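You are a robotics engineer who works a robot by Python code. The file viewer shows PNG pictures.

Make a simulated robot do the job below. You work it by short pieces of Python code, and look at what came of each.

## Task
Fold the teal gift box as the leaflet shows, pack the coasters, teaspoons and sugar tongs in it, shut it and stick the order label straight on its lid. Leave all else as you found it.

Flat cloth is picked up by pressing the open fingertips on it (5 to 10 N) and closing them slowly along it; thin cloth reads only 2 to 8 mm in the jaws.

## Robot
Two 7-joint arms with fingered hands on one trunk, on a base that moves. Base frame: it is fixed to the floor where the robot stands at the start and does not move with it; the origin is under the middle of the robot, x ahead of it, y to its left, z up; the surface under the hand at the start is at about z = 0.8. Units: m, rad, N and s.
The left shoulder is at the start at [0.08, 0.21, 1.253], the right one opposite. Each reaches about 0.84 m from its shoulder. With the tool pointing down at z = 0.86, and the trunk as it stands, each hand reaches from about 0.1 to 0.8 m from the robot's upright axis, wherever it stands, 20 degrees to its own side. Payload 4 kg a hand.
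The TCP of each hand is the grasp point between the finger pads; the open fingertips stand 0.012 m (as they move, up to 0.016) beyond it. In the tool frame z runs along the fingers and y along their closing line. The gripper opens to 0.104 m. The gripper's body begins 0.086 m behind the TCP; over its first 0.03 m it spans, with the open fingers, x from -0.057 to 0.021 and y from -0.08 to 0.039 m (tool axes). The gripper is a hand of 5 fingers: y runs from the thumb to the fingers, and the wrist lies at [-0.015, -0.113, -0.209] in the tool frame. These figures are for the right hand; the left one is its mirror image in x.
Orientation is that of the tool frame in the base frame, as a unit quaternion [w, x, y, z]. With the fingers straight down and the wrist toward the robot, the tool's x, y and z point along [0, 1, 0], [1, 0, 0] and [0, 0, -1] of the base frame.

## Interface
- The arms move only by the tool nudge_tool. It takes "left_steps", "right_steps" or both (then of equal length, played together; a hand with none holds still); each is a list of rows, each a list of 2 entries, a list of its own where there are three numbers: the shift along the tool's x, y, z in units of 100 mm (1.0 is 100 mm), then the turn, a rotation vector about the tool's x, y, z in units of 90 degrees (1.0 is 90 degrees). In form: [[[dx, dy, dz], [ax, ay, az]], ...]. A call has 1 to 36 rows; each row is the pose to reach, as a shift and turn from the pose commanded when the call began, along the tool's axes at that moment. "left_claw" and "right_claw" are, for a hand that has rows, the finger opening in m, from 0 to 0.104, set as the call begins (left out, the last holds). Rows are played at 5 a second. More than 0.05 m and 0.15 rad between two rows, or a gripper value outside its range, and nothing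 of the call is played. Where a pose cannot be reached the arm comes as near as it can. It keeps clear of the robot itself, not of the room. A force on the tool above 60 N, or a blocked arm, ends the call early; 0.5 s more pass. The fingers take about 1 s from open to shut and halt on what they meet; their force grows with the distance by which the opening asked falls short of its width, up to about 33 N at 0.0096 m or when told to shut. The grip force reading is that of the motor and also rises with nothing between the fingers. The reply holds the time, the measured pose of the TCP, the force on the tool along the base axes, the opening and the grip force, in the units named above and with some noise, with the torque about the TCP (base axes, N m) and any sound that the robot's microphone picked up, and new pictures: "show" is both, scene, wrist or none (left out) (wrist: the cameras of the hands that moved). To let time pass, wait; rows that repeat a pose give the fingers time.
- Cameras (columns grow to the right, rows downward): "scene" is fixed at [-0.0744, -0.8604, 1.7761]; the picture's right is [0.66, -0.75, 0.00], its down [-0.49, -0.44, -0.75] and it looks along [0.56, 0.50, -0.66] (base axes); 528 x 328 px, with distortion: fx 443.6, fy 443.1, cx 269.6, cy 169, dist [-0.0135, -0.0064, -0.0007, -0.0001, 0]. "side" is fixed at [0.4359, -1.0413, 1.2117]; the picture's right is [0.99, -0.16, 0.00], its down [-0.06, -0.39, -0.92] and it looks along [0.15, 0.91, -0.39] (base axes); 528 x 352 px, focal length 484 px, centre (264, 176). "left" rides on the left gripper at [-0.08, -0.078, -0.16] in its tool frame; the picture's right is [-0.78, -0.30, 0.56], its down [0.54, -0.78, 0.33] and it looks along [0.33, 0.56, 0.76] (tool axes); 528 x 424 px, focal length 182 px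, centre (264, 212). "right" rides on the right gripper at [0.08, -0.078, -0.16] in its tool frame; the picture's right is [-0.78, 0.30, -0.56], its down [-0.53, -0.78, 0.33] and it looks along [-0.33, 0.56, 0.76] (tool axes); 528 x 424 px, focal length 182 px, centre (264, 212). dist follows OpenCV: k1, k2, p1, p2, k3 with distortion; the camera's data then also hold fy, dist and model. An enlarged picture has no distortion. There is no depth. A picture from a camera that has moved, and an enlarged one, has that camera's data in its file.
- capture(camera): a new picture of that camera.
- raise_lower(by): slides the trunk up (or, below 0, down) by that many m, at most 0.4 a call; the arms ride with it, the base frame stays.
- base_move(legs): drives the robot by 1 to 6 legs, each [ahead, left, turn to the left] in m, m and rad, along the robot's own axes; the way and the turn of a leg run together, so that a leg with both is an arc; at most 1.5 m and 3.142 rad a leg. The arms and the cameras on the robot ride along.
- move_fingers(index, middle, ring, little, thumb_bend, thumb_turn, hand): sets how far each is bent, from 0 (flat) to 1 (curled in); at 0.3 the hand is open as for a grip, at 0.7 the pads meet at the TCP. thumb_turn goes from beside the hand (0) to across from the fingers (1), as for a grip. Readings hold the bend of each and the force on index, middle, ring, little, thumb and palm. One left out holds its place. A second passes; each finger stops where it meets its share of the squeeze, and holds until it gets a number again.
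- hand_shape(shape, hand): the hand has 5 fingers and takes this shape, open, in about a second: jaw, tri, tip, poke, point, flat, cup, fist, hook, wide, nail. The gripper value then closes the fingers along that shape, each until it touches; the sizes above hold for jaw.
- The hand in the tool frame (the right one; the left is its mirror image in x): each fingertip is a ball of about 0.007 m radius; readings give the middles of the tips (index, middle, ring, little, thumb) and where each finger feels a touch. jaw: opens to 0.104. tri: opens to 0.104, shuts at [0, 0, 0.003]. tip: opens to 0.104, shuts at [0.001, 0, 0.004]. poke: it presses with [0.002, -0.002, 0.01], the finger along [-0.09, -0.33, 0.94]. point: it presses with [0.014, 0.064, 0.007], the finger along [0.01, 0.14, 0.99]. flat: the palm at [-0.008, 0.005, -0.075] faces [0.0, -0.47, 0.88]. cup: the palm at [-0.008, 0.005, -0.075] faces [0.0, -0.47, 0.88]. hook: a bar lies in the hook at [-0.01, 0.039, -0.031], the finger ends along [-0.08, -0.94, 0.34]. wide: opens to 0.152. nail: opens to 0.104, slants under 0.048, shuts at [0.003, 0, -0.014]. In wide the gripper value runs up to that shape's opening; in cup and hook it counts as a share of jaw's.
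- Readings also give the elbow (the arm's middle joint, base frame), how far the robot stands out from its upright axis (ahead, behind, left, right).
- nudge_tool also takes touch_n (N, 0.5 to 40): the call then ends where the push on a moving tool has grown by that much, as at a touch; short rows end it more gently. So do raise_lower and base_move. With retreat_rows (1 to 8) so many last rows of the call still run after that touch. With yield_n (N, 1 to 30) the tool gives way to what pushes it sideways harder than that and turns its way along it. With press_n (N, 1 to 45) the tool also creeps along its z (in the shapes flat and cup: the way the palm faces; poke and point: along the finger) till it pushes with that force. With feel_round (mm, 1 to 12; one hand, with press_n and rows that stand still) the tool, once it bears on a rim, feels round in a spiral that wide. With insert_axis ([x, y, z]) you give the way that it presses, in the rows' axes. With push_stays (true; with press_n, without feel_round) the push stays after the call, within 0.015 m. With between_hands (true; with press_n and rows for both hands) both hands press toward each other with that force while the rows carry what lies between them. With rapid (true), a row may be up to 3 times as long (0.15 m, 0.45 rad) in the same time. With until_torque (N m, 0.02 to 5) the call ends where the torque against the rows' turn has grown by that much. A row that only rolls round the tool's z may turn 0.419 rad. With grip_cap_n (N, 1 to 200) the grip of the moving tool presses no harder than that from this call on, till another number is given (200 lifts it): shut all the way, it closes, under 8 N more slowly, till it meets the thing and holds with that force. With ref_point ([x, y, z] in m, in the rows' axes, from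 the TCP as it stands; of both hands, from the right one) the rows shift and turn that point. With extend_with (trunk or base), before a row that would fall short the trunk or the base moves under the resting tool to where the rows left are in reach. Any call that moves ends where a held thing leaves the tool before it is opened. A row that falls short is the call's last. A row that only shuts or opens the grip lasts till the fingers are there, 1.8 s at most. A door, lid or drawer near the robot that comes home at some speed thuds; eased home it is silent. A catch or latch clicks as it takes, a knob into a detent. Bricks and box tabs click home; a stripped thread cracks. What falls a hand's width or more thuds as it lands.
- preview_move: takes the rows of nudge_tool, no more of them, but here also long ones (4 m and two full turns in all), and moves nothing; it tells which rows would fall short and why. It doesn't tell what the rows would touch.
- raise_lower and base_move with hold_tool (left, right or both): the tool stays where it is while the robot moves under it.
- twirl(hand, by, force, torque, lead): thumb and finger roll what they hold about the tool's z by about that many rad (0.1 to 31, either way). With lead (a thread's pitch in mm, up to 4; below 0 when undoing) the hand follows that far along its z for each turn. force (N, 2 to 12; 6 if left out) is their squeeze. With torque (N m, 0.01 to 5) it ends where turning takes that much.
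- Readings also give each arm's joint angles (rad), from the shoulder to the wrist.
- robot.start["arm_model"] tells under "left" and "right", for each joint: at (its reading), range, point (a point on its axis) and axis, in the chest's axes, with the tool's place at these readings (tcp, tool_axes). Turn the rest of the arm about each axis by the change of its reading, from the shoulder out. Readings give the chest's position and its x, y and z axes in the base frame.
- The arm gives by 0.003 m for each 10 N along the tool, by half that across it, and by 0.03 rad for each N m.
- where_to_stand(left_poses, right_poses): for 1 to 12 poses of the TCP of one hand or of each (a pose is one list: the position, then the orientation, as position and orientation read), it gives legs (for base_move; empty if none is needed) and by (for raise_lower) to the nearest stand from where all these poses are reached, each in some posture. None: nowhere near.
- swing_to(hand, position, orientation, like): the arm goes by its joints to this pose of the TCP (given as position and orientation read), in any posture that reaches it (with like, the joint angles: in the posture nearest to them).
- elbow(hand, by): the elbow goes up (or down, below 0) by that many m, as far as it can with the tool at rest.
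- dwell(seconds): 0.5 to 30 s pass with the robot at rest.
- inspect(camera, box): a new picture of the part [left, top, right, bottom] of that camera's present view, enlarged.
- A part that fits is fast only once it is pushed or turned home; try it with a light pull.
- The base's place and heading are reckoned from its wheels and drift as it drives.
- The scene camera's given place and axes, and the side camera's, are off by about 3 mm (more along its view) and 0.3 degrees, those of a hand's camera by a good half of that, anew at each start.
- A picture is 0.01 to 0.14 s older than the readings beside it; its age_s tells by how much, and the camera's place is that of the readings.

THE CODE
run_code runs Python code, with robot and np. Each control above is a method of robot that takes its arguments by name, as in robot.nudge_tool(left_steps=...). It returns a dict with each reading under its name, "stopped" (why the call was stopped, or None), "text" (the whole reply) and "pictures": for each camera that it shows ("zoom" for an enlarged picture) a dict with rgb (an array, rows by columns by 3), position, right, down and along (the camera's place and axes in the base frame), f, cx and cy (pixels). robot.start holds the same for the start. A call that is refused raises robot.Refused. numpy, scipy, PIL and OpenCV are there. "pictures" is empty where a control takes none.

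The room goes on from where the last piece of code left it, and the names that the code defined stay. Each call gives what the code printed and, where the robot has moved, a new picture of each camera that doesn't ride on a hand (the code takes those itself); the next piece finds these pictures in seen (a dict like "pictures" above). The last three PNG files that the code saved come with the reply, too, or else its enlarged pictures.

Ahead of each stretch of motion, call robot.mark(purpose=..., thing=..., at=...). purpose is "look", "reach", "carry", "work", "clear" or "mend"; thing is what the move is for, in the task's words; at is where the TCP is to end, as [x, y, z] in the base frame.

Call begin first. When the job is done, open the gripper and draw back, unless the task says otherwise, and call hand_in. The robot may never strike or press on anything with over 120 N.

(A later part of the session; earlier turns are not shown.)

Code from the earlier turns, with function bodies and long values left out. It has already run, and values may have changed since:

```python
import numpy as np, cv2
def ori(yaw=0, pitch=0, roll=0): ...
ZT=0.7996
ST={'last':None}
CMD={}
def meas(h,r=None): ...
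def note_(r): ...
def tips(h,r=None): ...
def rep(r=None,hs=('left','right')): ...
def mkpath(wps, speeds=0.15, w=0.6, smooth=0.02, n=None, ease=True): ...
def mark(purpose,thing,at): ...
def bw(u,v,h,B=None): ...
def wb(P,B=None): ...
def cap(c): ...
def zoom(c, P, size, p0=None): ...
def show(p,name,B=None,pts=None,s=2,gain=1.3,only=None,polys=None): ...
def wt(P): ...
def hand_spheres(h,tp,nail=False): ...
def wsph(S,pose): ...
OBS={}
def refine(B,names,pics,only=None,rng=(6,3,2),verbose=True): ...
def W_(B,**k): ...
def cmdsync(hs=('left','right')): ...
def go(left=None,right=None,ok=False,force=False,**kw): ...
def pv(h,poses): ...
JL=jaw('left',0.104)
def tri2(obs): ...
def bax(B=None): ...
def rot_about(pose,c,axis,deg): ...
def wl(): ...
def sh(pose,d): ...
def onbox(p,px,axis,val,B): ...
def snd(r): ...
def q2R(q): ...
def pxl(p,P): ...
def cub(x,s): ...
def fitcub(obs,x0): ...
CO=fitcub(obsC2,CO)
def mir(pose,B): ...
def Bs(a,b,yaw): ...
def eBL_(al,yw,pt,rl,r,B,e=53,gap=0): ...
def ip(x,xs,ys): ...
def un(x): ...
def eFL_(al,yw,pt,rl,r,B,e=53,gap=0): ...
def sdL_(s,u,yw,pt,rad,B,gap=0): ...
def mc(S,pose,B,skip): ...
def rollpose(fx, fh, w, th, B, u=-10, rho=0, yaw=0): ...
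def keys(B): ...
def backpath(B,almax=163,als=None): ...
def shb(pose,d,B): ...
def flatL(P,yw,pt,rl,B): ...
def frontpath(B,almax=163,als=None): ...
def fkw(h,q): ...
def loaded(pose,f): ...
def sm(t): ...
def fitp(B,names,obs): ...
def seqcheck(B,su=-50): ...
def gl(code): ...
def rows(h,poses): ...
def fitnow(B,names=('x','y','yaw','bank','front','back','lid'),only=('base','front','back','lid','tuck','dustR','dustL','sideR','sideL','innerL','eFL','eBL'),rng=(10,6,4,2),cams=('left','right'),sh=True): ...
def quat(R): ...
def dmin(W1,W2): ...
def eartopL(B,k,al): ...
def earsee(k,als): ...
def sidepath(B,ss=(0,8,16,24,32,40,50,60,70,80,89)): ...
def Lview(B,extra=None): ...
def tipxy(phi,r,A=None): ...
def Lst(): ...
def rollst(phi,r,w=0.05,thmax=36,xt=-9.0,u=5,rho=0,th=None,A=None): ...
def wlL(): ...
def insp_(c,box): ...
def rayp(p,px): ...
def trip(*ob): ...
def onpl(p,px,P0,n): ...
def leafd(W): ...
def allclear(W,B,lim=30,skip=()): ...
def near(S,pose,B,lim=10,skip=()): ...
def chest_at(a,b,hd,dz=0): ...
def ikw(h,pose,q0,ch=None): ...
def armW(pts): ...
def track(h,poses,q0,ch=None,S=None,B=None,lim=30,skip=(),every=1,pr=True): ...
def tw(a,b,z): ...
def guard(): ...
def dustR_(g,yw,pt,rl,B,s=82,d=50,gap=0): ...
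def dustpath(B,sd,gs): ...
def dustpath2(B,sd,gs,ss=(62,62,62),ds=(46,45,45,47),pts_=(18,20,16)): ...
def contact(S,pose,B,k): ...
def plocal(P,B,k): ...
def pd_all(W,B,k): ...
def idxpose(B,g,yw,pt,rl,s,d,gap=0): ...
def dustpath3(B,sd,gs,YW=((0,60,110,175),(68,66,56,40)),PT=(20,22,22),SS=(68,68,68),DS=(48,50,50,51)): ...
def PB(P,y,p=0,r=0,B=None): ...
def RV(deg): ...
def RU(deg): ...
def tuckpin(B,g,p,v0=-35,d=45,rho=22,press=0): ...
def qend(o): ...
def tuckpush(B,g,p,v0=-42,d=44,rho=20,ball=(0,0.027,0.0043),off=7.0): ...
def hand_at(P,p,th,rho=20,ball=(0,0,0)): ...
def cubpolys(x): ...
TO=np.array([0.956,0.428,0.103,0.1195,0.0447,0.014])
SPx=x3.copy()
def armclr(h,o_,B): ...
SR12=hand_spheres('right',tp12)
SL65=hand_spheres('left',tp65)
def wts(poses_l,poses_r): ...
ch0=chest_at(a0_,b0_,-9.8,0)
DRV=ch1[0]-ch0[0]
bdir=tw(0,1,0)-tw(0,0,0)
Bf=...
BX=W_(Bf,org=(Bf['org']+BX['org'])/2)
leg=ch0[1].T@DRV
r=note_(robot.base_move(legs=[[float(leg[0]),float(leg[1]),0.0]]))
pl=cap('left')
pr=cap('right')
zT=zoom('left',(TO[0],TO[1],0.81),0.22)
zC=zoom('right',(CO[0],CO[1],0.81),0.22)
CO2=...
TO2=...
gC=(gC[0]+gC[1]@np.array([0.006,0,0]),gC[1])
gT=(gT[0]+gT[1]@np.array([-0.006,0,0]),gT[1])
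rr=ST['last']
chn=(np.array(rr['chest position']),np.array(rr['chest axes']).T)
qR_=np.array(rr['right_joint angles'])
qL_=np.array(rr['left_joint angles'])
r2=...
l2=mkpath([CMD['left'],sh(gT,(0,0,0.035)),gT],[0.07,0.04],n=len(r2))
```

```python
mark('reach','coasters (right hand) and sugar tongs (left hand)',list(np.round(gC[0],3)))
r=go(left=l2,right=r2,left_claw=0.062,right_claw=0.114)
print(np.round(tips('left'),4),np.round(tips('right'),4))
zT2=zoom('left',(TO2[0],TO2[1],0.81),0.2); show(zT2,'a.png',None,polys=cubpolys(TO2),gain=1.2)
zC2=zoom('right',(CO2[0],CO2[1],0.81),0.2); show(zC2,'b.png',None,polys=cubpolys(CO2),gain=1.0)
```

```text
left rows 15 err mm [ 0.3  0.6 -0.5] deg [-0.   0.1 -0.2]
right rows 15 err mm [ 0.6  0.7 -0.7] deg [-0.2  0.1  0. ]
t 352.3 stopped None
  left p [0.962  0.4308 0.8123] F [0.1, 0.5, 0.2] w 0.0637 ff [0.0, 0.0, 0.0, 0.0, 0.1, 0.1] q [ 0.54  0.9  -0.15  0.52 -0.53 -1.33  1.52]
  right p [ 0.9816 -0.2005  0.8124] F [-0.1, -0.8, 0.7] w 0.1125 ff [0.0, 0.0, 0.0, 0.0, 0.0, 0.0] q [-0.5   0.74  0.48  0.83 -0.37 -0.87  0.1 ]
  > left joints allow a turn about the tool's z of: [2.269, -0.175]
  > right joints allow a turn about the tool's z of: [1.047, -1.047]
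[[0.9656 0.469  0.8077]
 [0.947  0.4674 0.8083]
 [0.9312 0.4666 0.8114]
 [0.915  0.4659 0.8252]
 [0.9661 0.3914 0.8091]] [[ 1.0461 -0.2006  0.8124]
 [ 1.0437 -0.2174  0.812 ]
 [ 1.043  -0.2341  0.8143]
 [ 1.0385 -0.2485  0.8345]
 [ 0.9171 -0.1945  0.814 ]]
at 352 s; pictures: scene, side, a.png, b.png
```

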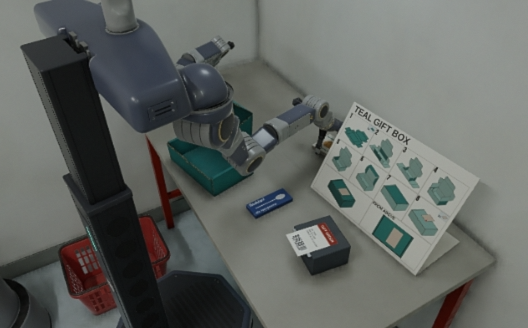

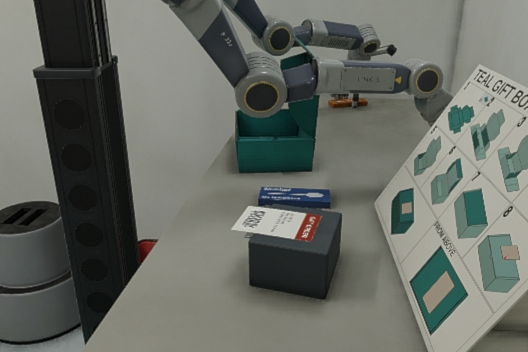

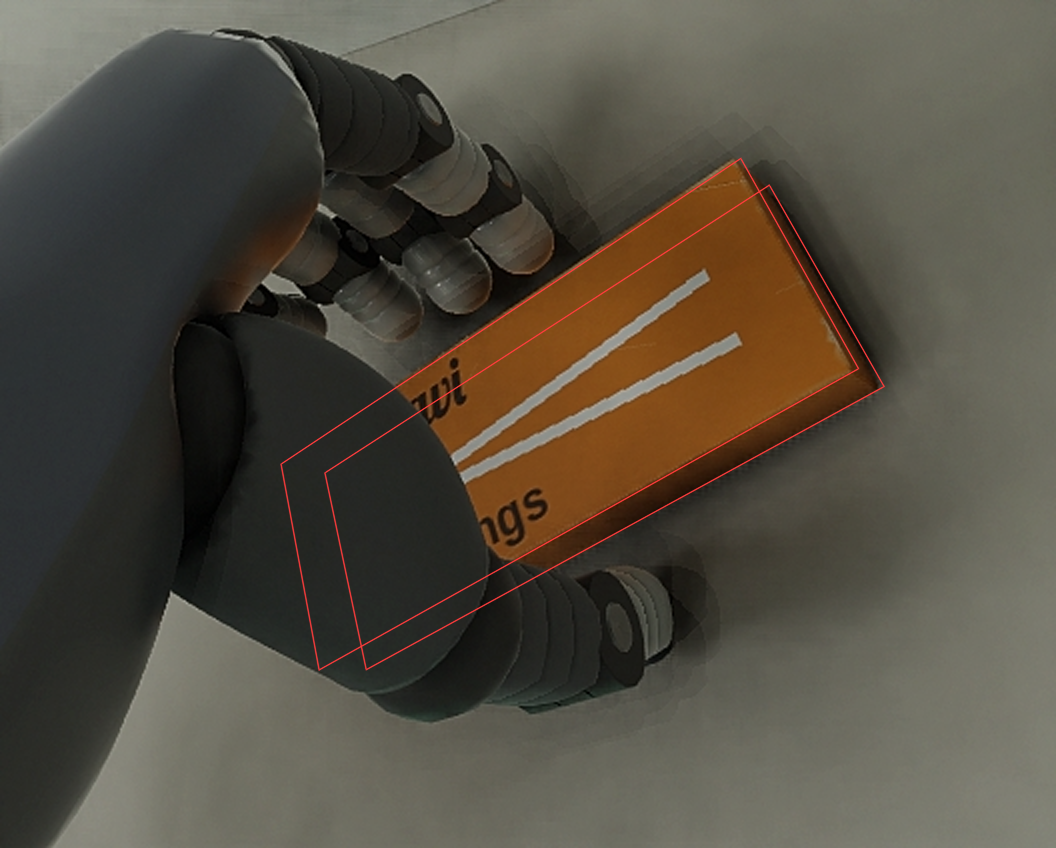

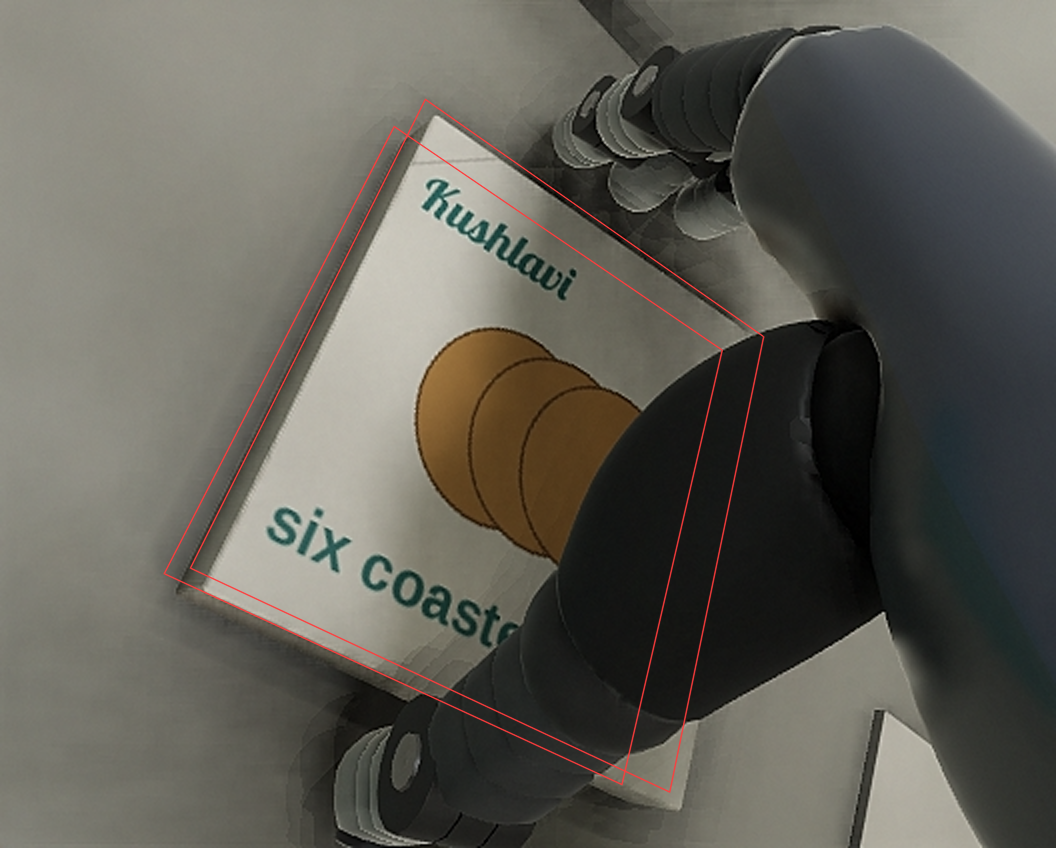

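```python
gC2=(gC[0]+gC[1]@np.array([-0.002,-0.0035,0.0018]),gC[1])
r=go(left=[gT]*5,right=[gC2]*5,left_claw=0.0,right_claw=0.0,grip_cap_n=16)
print(r['left_fingertips'],r['right_fingertips'],r.get('left_touch'),r.get('right_touch'),r['left_grip_force'],r['right_grip_force'])
zT2=zoom('left',(TO2[0],TO2[1],0.81),0.2); show(zT2,'a.png',None,polys=cubpolys(TO2),gain=1.2)
zC2=zoom('right',(CO2[0],CO2[1],0.81),0.2); show(zC2,'b.png',None,polys=cubpolys(CO2),gain=1.0)
```

```text
left rows 5 err mm [-0.3 -0.3 -0.7] deg [-0.   0.1 -0.2]
right rows 5 err mm [1.8 0.3 0.7] deg [-0.3 -0.2  0.1]
t 353.8 stopped None
  left p [0.9614 0.4299 0.8121] F [0.4, -0.6, 0.5] w 0.0375 ff [6.9, 2.6, 2.9, 0.1, 12.4, 0.0] q [ 0.54  0.9  -0.15  0.52 -0.54 -1.33  1.52]
  right p [ 0.9791 -0.2025  0.812 ] F [-0.9, 0.3, 1.8] w 0.09 ff [0.4, 4.6, 0.9, 0.1, 3.2, 0.0] q [-0.5   0.73  0.48  0.85 -0.36 -0.87  0.09]
  > left joints allow a turn about the tool's z of: [2.269, -0.175]
  > right joints allow a turn about the tool's z of: [1.047, -1.047]
[[-0.0058, 0.0249, 0.0045], [0.0111, 0.0247, 0.0033], [0.0263, 0.024, 0.0019], [0.0432, 0.0218, -0.0119], [-0.0015, -0.0292, 0.0028]] [[0.0052, 0.0546, 0.0043], [-0.0108, 0.0508, 0.0034], [-0.0277, 0.0514, 0.0004], [-0.0427, 0.0591, -0.02], [0.0005, -0.0558, 0.0013]] [[-0.0052, 0.0209, 0.0041], [0.0109, 0.0203, 0.0037], [0.0271, 0.0191, 0.0012], None, [-0.0003, -0.0261, 0.0032]] [[0.0062, 0.0459, -0.0039], [-0.0098, 0.0487, 0.008], [-0.0267, 0.0445, -0.0002], None, [0.0009, -0.0489, -0.0047]] 16.3 15.2
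at 354 s; pictures: scene, side, a.png, b.png
```

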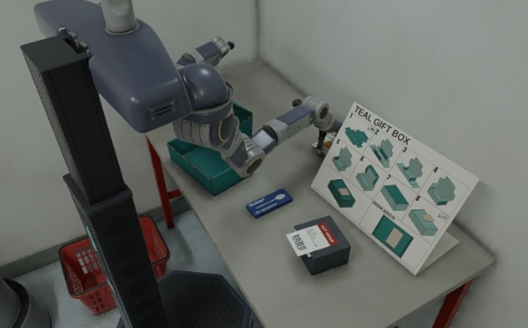

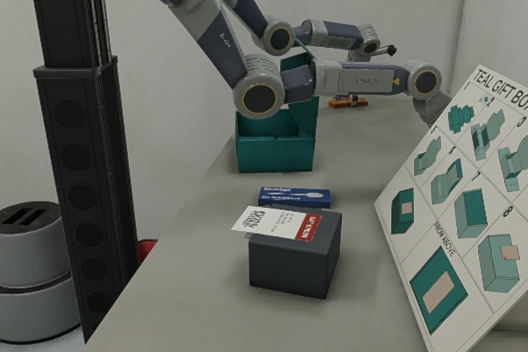

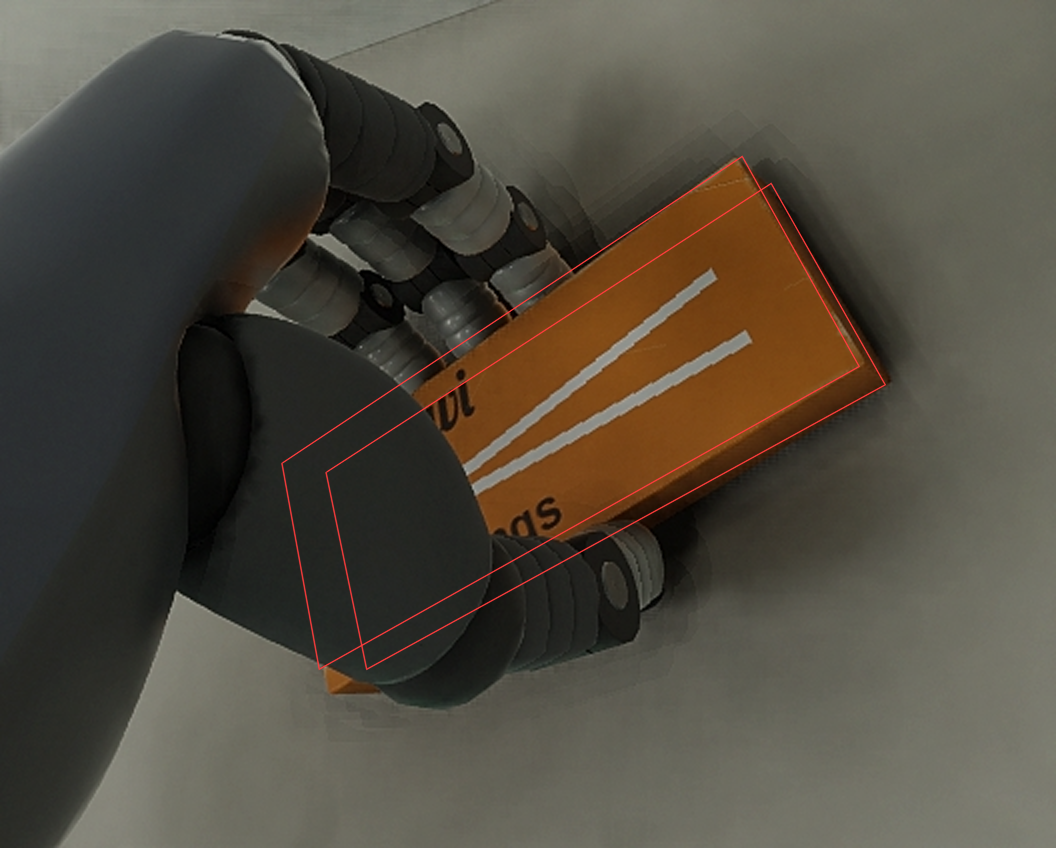

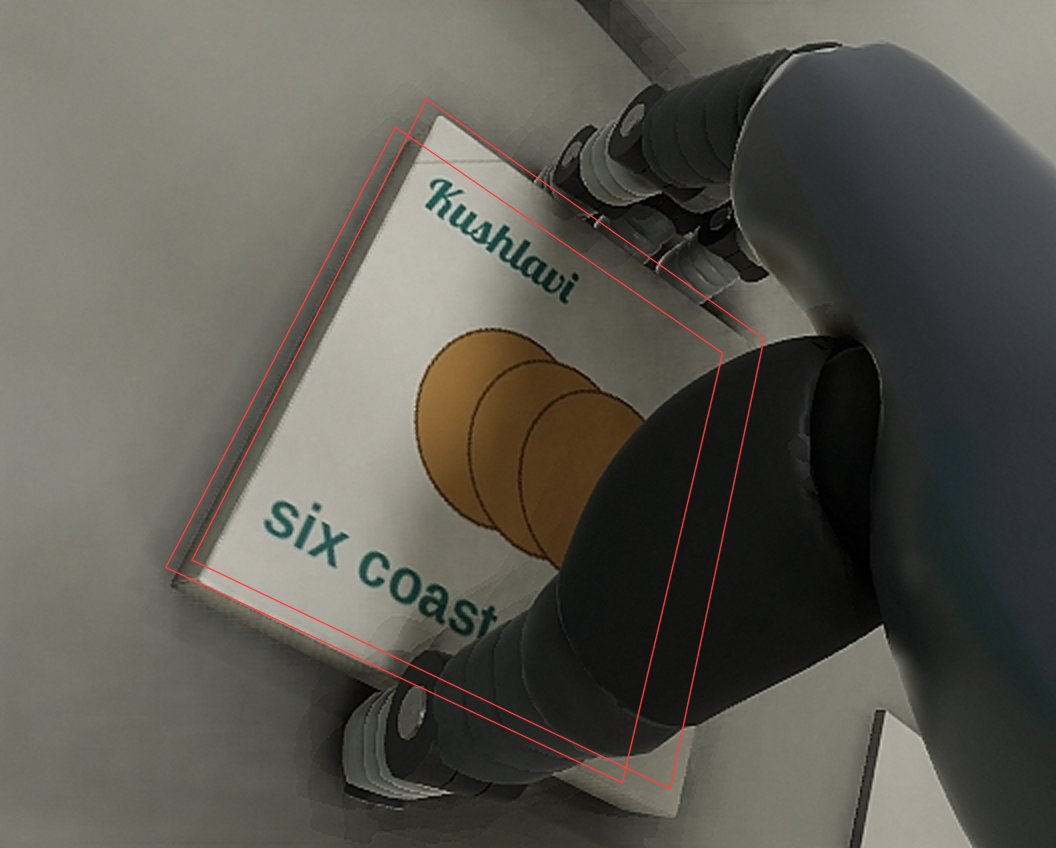

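```python
mark('carry','coasters (right hand) and sugar tongs (left hand)',list(np.round(bw(0,0,16,BX),3)))
upL=sh(gT,(0,0,0.04)); upR=sh(gC2,(0,0,0.04))
r=go(left=[gT]+mkpath([gT,upL],0.05,n=5),right=[gC2]+mkpath([gC2,upR],0.05,n=5))
print(r['left_fingertips'],r['right_fingertips'],r.get('right_touch'),r['left_moment'],r['right_moment'])
def inhand(x,pose0,pose1):
    P=[(pose1[1]@(pose0[1].T@(p_-pose0[0]).T)).T+pose1[0] for p_ in cubpolys(x)]
    return P
CO3=CO2.copy(); CO3[:2]+=(gC[1]@np.array([-0.0025,-0.0035,0]))[:2]
zT2=zoom('left',meas('left')[0],0.2); show(zT2,'a.png',None,polys=inhand(TO2,gT,meas('left')),gain=1.2)
zC2=zoom('right',meas('right')[0],0.2); show(zC2,'b.png',None,polys=inhand(CO3,(np.array([0.9791,-0.2025,0.812]),gC[1]),meas('right')),gain=1.0)
z=zoom('side',meas('left')[0],0.25); show(z,'c.png',None)
```

```text
left rows 6 err mm [ 0.6  0.  -0.9] deg [-0.   0.1 -0.2]
right rows 6 err mm [0.1 0.  0. ] deg [-0.2  0.  -0. ]
t 355.5 stopped None
  left p [0.9623 0.4302 0.8519] F [0.9, -0.1, 0.1] w 0.0367 ff [8.7, 4.8, 3.1, 0.0, 16.5, 0.0] q [ 0.54  0.9  -0.14  0.66 -0.53 -1.44  1.44]
  right p [ 0.9774 -0.2028  0.8513] F [0.8, 0.5, -0.2] w 0.0903 ff [8.4, 5.9, 2.6, 0.1, 16.8, 0.0] q [-0.52  0.74  0.47  0.97 -0.35 -1.    0.06]
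  > left joints allow a turn about the tool's z of: [2.443, -0.349]
  > right joints allow a turn about the tool's z of: [1.047, -1.222]
[[-0.0058, 0.0249, 0.0045], [0.0113, 0.0238, 0.0041], [0.0266, 0.0238, 0.0003], [0.043, 0.02, -0.0121], [-0.0015, -0.0292, 0.0028]] [[0.0058, 0.0518, 0.005], [-0.011, 0.0508, 0.0033], [-0.0277, 0.0514, 0.0004], [-0.043, 0.0569, -0.0195], [0.0006, -0.0534, 0.0032]] [[0.0055, 0.0465, -0.0042], [-0.011, 0.0452, 0.0035], [-0.0283, 0.0458, 0.001], None, [-0.0002, -0.0476, -0.0043]] [-0.01, 0.0, 0.0] [-0.01, 0.01, -0.01]
at 355 s; pictures: scene, side, a.png, b.png, c.png
```

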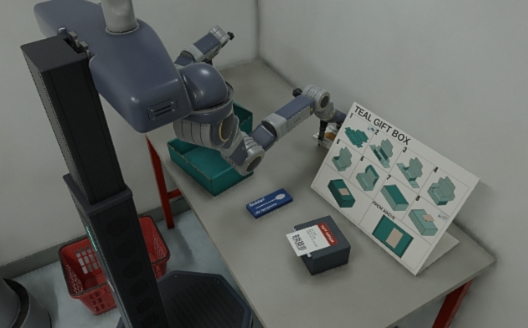

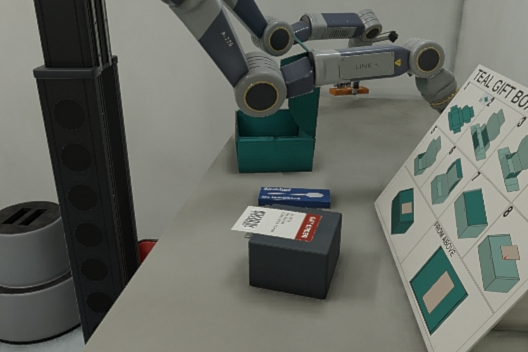

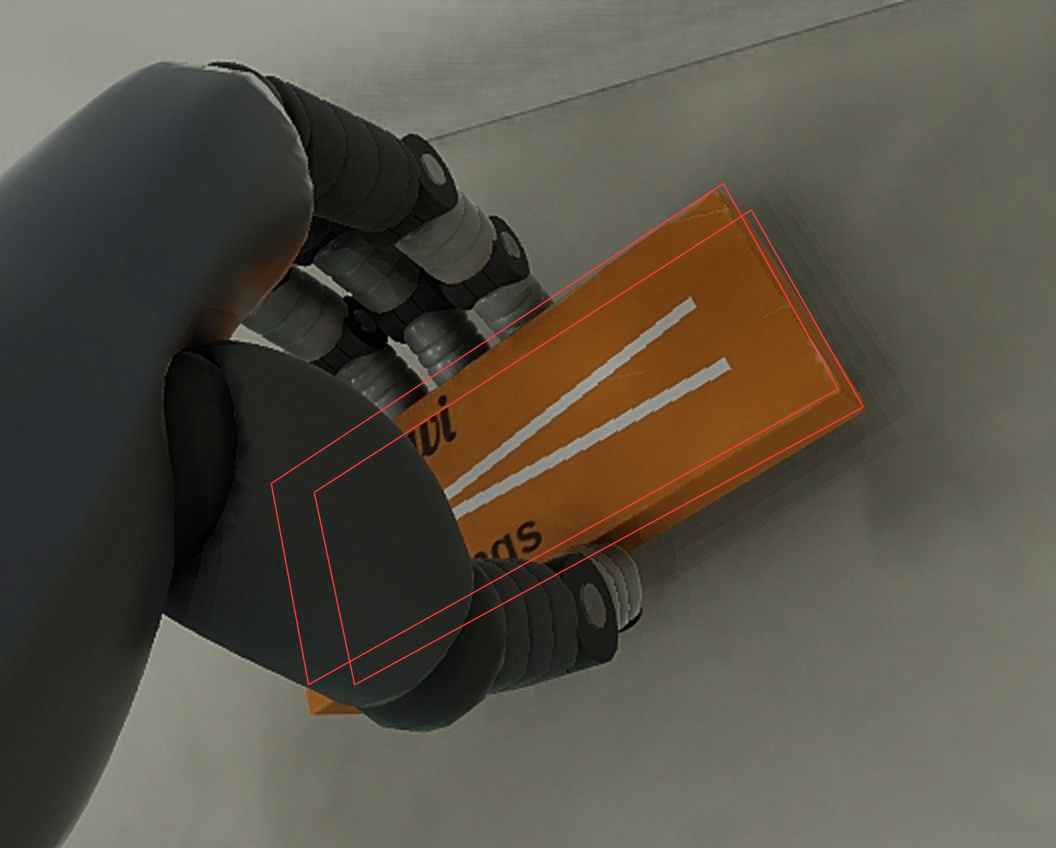

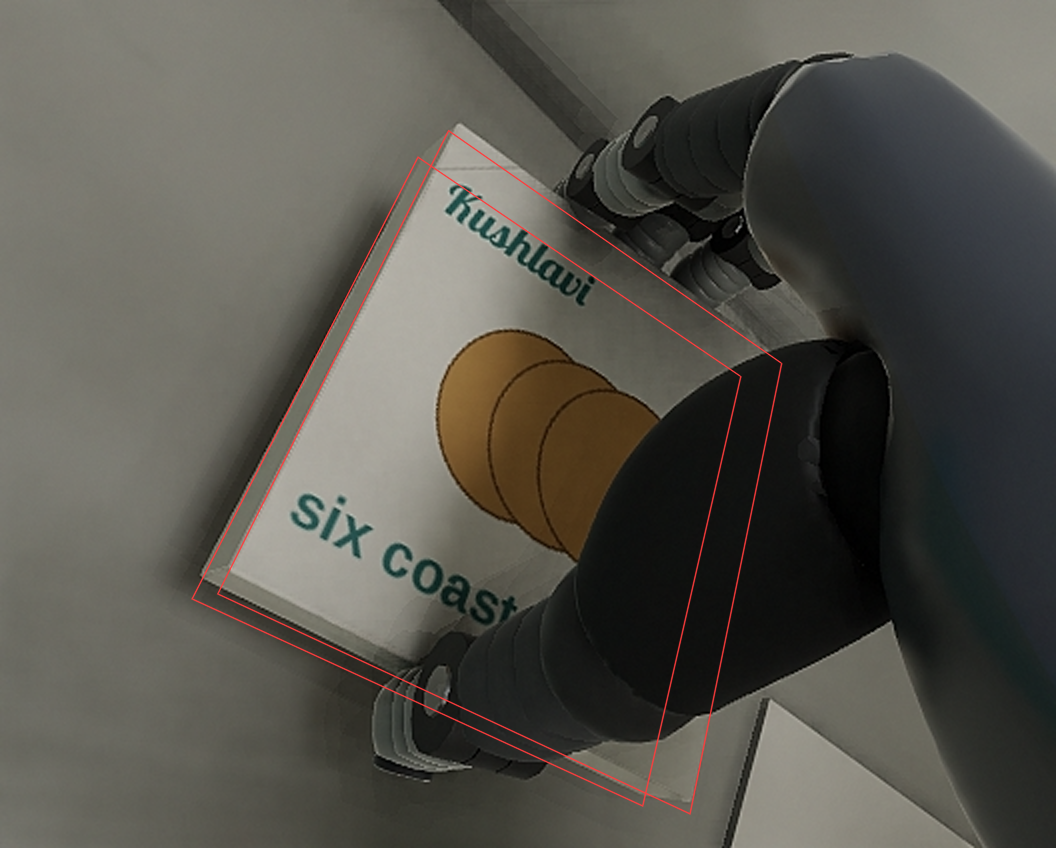

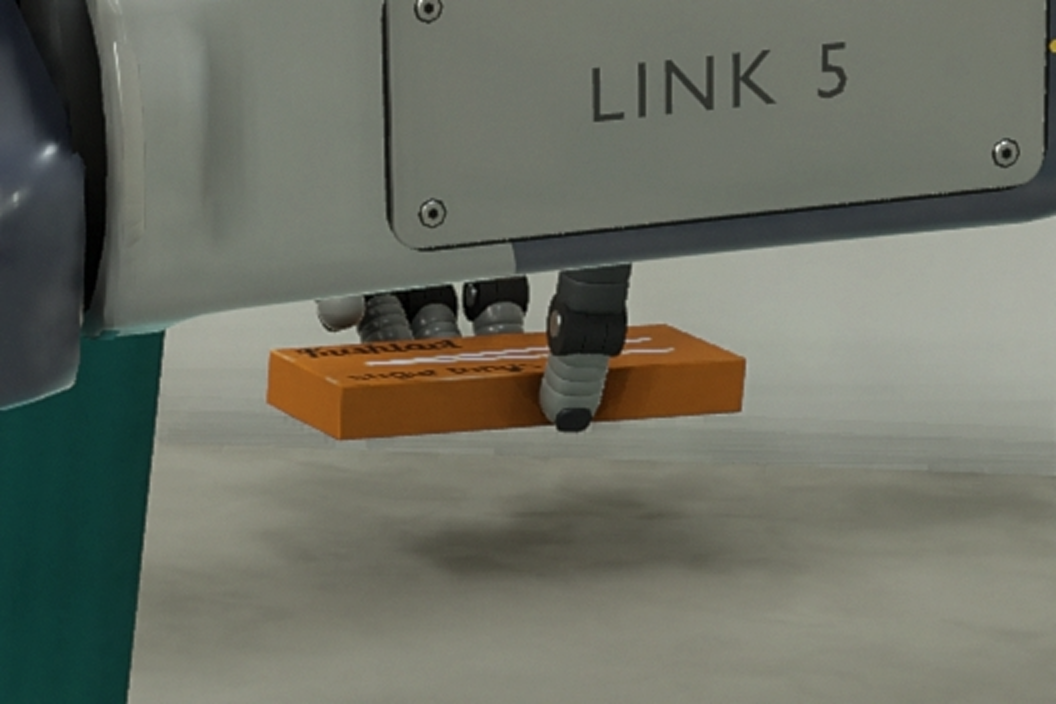

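```python
def item_sph(cx,cy,hx,hy,z=0.006,r=0.007,step=0.015):
    xs=np.linspace(cx-hx+r,cx+hx-r,int(2*hx/step)+2); ys=np.linspace(cy-hy+r,cy+hy-r,int(2*hy/step)+2)
    P=[(x,y,z,r*1.3,5) for x in xs for y in ys if x in (xs[0],xs[-1]) or y in (ys[0],ys[-1])]
    return np.array(P)
SRco=np.vstack([hand_spheres('right',np.array(r['right_fingertips'])),item_sph(-0.0065,-0.001,0.0477,0.0477)])
SLto=np.vstack([hand_spheres('left',np.array(r['left_fingertips'])),item_sph(0.006,-0.002,0.06,0.0223)])
print(OBS.keys() if isinstance(OBS,dict) else type(OBS))
rr=ST['last']; qR_=np.array(rr['right_joint angles']); qL_=np.array(rr['left_joint angles'])
A2,B2=0.04,0.075
ch2=chest_at(A2,B2,-9.8,0)
DR2=ch2[0]-np.array([*rr['robot x, y, heading'][:2],ch2[0][2]]); print(DR2)
preR=(tw(0.80,0.03,0.97),ori(-4,0,0)); preL=sh(gT,-0.02*bdir+np.array([0,0,0.11]))
r2=mkpath([CMD['right'],(tw(0.96,0.108,0.90),gC[1]),(tw(0.86,0.068,0.95),gC[1]),preR],[0.14,0.2,0.2],w=0.7)
l2=mkpath([CMD['left'],preL],0.08,n=len(r2))
oR=track('right',r2,qR_,ch=chn,S=SRco,B=BX,lim=45,skip=('coasters',)); oL=track('left',l2,qL_,ch=chn,S=SLto,B=BX,lim=45,every=3,skip=('tongs',))
for t in np.linspace(0,1,7):
    WL_=np.vstack([armW(oL[-1][2]),wsph(SLto,preL)]); WR_=np.vstack([armW(oR[-1][2]),wsph(SRco,preR)])
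    WL_[:,:3]+=t*DR2; WR_[:,:3]+=t*DR2
    print(round(t,1),allclear(WL_,BX,lim=70),'|',allclear(WR_,BX,lim=70))
print(JL if not callable(JL) else '')
```

```text
dict_keys(['table', 'holder', 'spoons', 'wall', 'tongs', 'label', 'coasters', 'foot'])
[-0.28302239  0.1009935   0.        ]
[0.99  0.115 0.854] [-0.52  0.75  0.47  0.96 -0.35 -1.    0.06]  table:40(palm)
[0.981 0.113 0.868] [-0.54  0.73  0.47  1.04 -0.34 -1.06  0.06]  
[0.966 0.109 0.889] [-0.57  0.7   0.47  1.17 -0.33 -1.15  0.05]  
[0.944 0.101 0.907] [-0.6   0.65  0.48  1.31 -0.32 -1.25  0.04]  
[0.914 0.09  0.923] [-0.64  0.58  0.48  1.48 -0.3  -1.34  0.03]  
[0.884 0.077 0.938] [-0.68  0.52  0.49  1.63 -0.29 -1.44  0.03]  leaflet:42(palm)
[0.854 0.063 0.951] [-0.71  0.45  0.49  1.78 -0.27 -1.53  0.02]  leaflet:36(palm)
[0.824 0.045 0.962] [-0.73  0.38  0.5   1.93 -0.24 -1.6   0.01]  leaflet:29(palm)
[0.805 0.033 0.968] [-0.74  0.33  0.51  2.02 -0.21 -1.65  0.  ]  leaflet:37(palm)
[0.8  0.03 0.97] [-0.74  0.32  0.51  2.04 -0.21 -1.66 -0.  ]  leaflet:40(palm)
[0.777 0.711 0.854] [ 0.54  0.91 -0.14  0.63 -0.53 -1.44  1.45]  table:39(palm) dustL:40(arm) tuck:44(arm)
[0.777 0.705 0.874] [ 0.53  0.9  -0.14  0.72 -0.53 -1.51  1.41]  dustL:38(arm) tuck:43(arm)
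[0.777 0.694 0.912] [ 0.52  0.9  -0.14  0.84 -0.53 -1.62  1.36]  dustL:36(arm) tuck:41(arm)
[0.777 0.691 0.923] [ 0.52  0.91 -0.14  0.87 -0.53 -1.65  1.34]  dustL:36(arm) tuck:40(arm)
0.0 dustL:36(arm) tuck:40(arm) lid:57(arm) wall:68(index) | leaflet:40(palm)
0.2 dustL:62(arm) wall:67(index) | tuck:64(cam)
0.3 wall:66(index) | dustR:63(palm) lid:64(palm)
0.5 wall:65(index) | dustR:51(palm) lid:60(palm)
0.7 wall:63(index) | dustR:44(palm)
0.8 wall:62(index) | dustR:68(palm)
1.0 wall:61(index) | 
[[-0.006  0.059  0.004]
 [ 0.011  0.059  0.004]
 [ 0.027  0.059  0.   ]
 [ 0.043  0.061 -0.013]
 [ 0.    -0.059  0.003]]
at 355 s; pictures: none, as the robot has not moved
```

```python
r=go(left=l2,right=r2)
for h,S_ in (('left',SLto),('right',SRco)):
    o=track(h,[meas(h)],np.array(r[h+'_joint angles']),ch=chn,pr=False)
    for t in (0,0.25,0.5,0.75,1):
        W=np.vstack([armW(o[-1][2]),wsph(S_,meas(h))]); W[:,:3]+=t*DR2
        print(h,t,allclear(W,BX,lim=50))
```

```text
left rows 10 err mm [ 0.2 -0.7  0.5] deg [-0.   0.1 -0.2]
right rows 10 err mm [-0.9 -0.2  0.4] deg [0.1 0.1 0.1]
t 357.8 stopped None
  left p [0.9556 0.4105 0.9233] F [1.3, 0.4, 0.1] w 0.036 ff [8.7, 5.3, 3.5, 0.0, 17.5, 0.0] q [ 0.52  0.9  -0.13  0.89 -0.53 -1.66  1.33]
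  right p [ 0.7679 -0.2236  0.9704] F [-0.5, -0.2, -0.7] w 0.0902 ff [8.2, 6.0, 2.5, 0.0, 16.7, 0.0] q [-0.73  0.31  0.5   2.06 -0.2  -1.68  0.  ]
  > left joints allow a turn about the tool's z of: [2.793, -0.524]
  > right joints allow a turn about the tool's z of: [3.491, -3.84]
left 0 dustL:36(arm) tuck:39(arm)
left 0.25 
left 0.5 
left 0.75 
left 1 
right 0 leaflet:41(palm)
right 0.25 
right 0.5 
right 0.75 
right 1
at 358 s; pictures: scene, side
```

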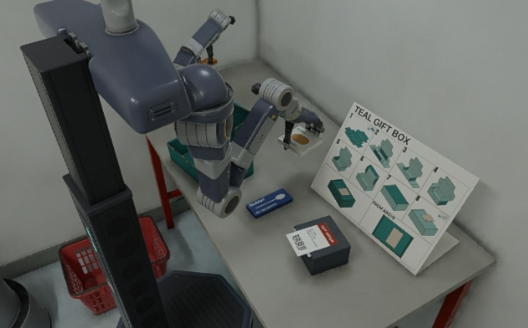

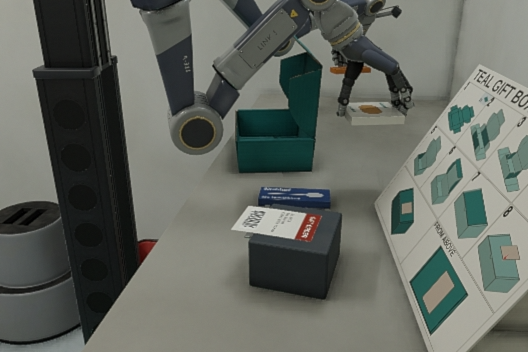

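```python
x_,y_,hd_=r['robot x, y, heading']
Rh=np.array([[np.cos(hd_),-np.sin(hd_)],[np.sin(hd_),np.cos(hd_)]])
leg=Rh.T@(ch2[0][:2]-np.array([x_,y_])); print(leg)
r=note_(robot.base_move(legs=[[float(leg[0]),float(leg[1]),0.0]])); rep(r)
print(r['robot x, y, heading'],r['chest position'],wt(np.array(r['chest position'])), r['stopped'])
cmdsync()
pr=cap('right'); show(pr,'b.png',BX,polys=cubpolys(SPx),gain=1.1)
z=zoom('scene',bw(0,0,100,BX),0.6); show(z,'a.png',BX)
```

```text
[-0.29633348  0.04987817]
t 360.5 stopped None
  left p [0.6665 0.5155 0.9237] F [-0.5, -0.4, -0.1] w 0.036 ff [8.9, 5.0, 2.8, 0.1, 16.8, 0.0] q [ 0.52  0.9  -0.14  0.89 -0.53 -1.66  1.33]
  right p [ 0.4806 -0.1198  0.9698] F [-0.4, -0.2, -1.0] w 0.0899 ff [7.3, 5.8, 2.8, 0.1, 15.9, 0.1] q [-0.73  0.32  0.5   2.06 -0.21 -1.68  0.  ]
[0.0545, 0.0611, -0.171] [0.0599, 0.0636, 1.2517] [0.03683154 0.07922378 1.2517    ] None
at 360 s; pictures: scene, side, b.png, a.png
```

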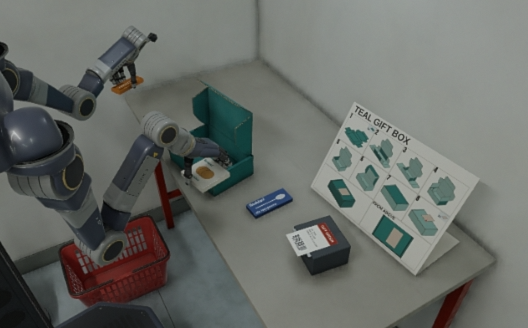

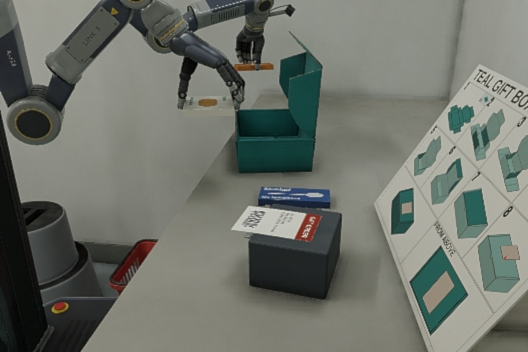

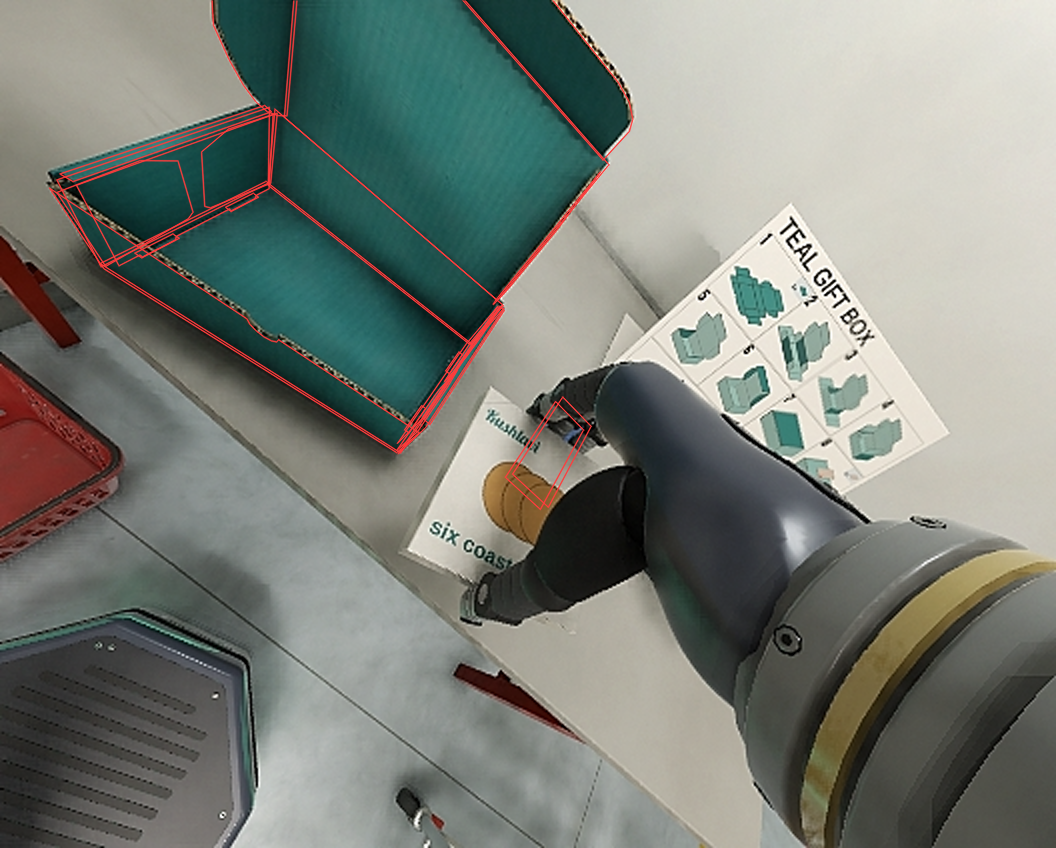

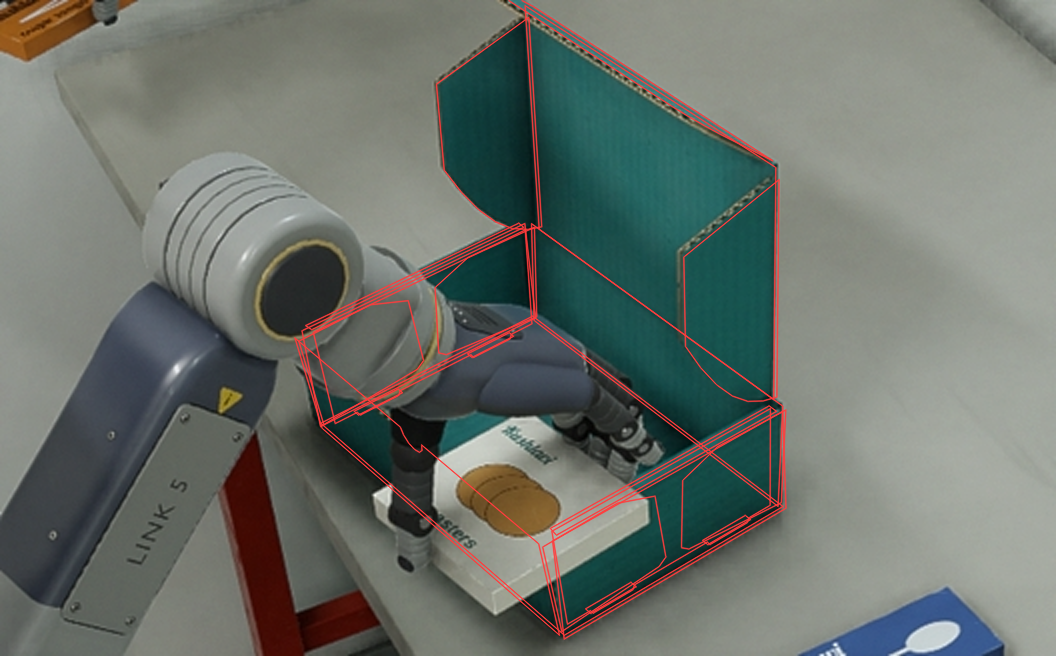

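```python
Bf=refine(BX,('x','y','yaw','front','back','lid'),[pr],only=('base','front','back','lid','dustR','dustL','sideR','sideL','innerL'),rng=(8,6,4,2))
if isinstance(Bf,tuple): Bf=Bf[0]
print(Bf['org']-BX['org'])
BXw=dict(BX)   # as the fixed cameras see it
BX=W_(Bf,org=Bf['org'].copy())
rr=ST['last']; chn=(np.array(rr['chest position']),np.array(rr['chest axes']).T)
qR_=np.array(rr['right_joint angles']); qL_=np.array(rr['left_joint angles'])
print(np.round(wb(CMD['right'][0],BX)),np.round(wb(CMD['left'][0],BX)))
plC=PB((-2,6.5,15.5),0,0)
r2=mkpath([CMD['right'],PB((-75,-60,122),0,0),PB((-14,2,106),0,0),PB((-2,6.5,70),0,0),shb(plC,(0,0,12),BX),plC],[0.2,0.15,0.1,0.09,0.03],w=0.7)
waitL=PB((-85,235,130),5,0)
l2=mkpath([CMD['left'],waitL],0.15,w=0.62); 
n=max(len(l2),len(r2)); print(len(l2),len(r2))
l2=mkpath([CMD['left'],waitL],0.15,n=n); r2=r2+[r2[-1]]*(n-len(r2))
oR=track('right',r2,qR_,ch=chn,S=SRco,B=BX,lim=25,skip=('coasters','table')); oL=track('left',l2,qL_,ch=chn,S=SLto,B=BX,lim=45,every=3,skip=('tongs',))
print([round(dmin(wsph(SLto,a_),wsph(SRco,b_))) for a_,b_ in zip(l2,r2)])
```

```text
refine {'x': 634.5, 'y': 38.3, 'yaw': -6.2, 'front': 84.7, 'back': 74.1, 'lid': 20.3} n 406 med 0.25
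[0.00154291 0.001984   0.        ]
[-137. -173.  171.] [-20. 479. 123.]
17 17
[0.494 0.042 0.97 ] [-0.73  0.32  0.5   2.04 -0.2  -1.67  0.  ]  
[0.497 0.054 0.965] [-0.75  0.33  0.49  2.01 -0.23 -1.64  0.04]  
[0.505 0.079 0.955] [-0.79  0.35  0.46  1.92 -0.27 -1.59  0.11]  
[0.515 0.112 0.942] [-0.82  0.39  0.43  1.81 -0.33 -1.53  0.19]  
[0.526 0.144 0.929] [-0.85  0.45  0.41  1.68 -0.38 -1.47  0.26]  
[0.538 0.173 0.92 ] [-0.86  0.51  0.39  1.55 -0.42 -1.41  0.32]  
[0.552 0.197 0.914] [-0.85  0.58  0.38  1.43 -0.45 -1.36  0.36]  
[0.566 0.219 0.907] [-0.84  0.64  0.37  1.3  -0.48 -1.3   0.39]  front:22(palm)
[0.576 0.233 0.895] [-0.83  0.68  0.37  1.2  -0.49 -1.24  0.42]  front:21(thumb)
[0.583 0.239 0.88 ] [-0.82  0.69  0.37  1.12 -0.5  -1.19  0.44]  front:18(thumb)
[0.586 0.241 0.863] [-0.81  0.69  0.37  1.07 -0.51 -1.13  0.47]  front:20(thumb)
[0.587 0.242 0.846] [-0.81  0.68  0.37  1.03 -0.51 -1.08  0.49]  front:19(thumb)
[0.587 0.242 0.832] [-0.8   0.67  0.37  0.99 -0.52 -1.05  0.51]  base:15(palm) front:18(thumb)
[0.587 0.242 0.823] [-0.8   0.67  0.37  0.97 -0.53 -1.02  0.52]  base:6(palm) front:17(thumb) back:24(middle)
[0.587 0.242 0.818] [-0.8   0.66  0.37  0.95 -0.53 -1.    0.53]  base:1(palm) front:17(thumb) back:23(middle)
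[0.587 0.242 0.816] [-0.8   0.66  0.37  0.95 -0.53 -1.    0.53]  base:-2(palm) front:17(thumb) back:22(middle)
[0.587 0.242 0.815] [-0.8   0.66  0.37  0.94 -0.53 -1.    0.53]  base:-2(palm) front:17(thumb) back:22(middle)
[0.469 0.697 0.923] [ 0.52  0.89 -0.14  0.9  -0.53 -1.66  1.32]  
[0.467 0.653 0.924] [ 0.52  0.71 -0.19  1.23 -0.47 -1.64  1.07]  
[0.465 0.6   0.926] [ 0.54  0.54 -0.24  1.51 -0.36 -1.59  0.78]  
[0.462 0.547 0.927] [ 0.57  0.41 -0.29  1.71 -0.21 -1.54  0.49]  
[0.46  0.494 0.928] [ 0.6   0.31 -0.32  1.84 -0.03 -1.5   0.2 ]  
[0.458 0.45  0.93 ] [ 0.61  0.26 -0.35  1.91  0.14 -1.51 -0.04]  
[0.457 0.448 0.93 ] [ 0.61  0.26 -0.35  1.91  0.15 -1.51 -0.06]  
[416, 389, 342, 287, 235, 190, 156, 130, 113, 89, 79, 78, 80, 84, 89, 87, 85]
at 360 s; pictures: none, as the robot has not moved
```

```python
Bf=refine(BXw,('x','y','yaw'),[pr],only=('base','front','back','lid','dustR','dustL','sideR','sideL','innerL'),rng=(8,6,4,2))
BX=W_(BXw,org=Bf['org'].copy(),yaw=Bf['yaw'])
plC=PB((-2,6.5,15.5),0,0)
r2=mkpath([CMD['right'],PB((-75,-60,122),0,0),PB((-14,2,106),0,0),PB((-2,6.5,70),0,0),shb(plC,(0,0,12),BX),plC],[0.2,0.15,0.1,0.09,0.03],w=0.7)
waitL=PB((-85,240,130),5,0)
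l2=mkpath([CMD['left'],waitL],0.15,n=len(r2))
print([near(SRco,p_,BX,lim=15,skip=('coasters','table')) for p_ in r2])
mark('carry','coasters',list(np.round(plC[0],3)))
r=go(left=l2,right=r2)
print(np.round(wb(meas('right')[0],BX),1))
pr=cap('right'); show(pr,'b.png',BX,gain=1.3)
```

```text
refine {'x': 634.3, 'y': 38.3, 'yaw': -6.2} n 405 med 0.3
['', '', '', '', '', '', '', '', '', '', '', 'lid:15(middle)', 'back:14(middle) lid:14(middle) base:15(palm)', 'base:6(palm) back:13(middle)', 'base:1(palm) back:13(middle)', 'base:-2(palm) back:13(middle)', 'base:-2(palm) back:13(middle)']
left rows 17 err mm [-1.1 -0.3  0.9] deg [-0.1  0.1  0.1]
right rows 17 err mm [-0.4  0.1 -0.5] deg [-0.  -0.2  0.2]
t 364.2 stopped None
  left p [0.5748 0.2859 0.9305] F [0.0, -0.8, -0.3] w 0.0361 ff [9.0, 4.3, 2.8, 0.0, 15.9, 0.1] q [ 0.6   0.26 -0.3   1.91  0.16 -1.52 -0.09]
  right p [0.6326 0.0451 0.8146] F [-0.4, 0.5, 2.1] w 0.0905 ff [7.4, 7.3, 2.7, 0.0, 16.0, 0.0] q [-0.8   0.66  0.36  0.95 -0.53 -1.    0.53]
  > left joints allow a turn about the tool's z of: [3.491, -3.491]
  > right joints allow a turn about the tool's z of: [0.873, -1.571]
[-2.4  6.5 15. ]
at 364 s; pictures: scene, side, b.png
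```

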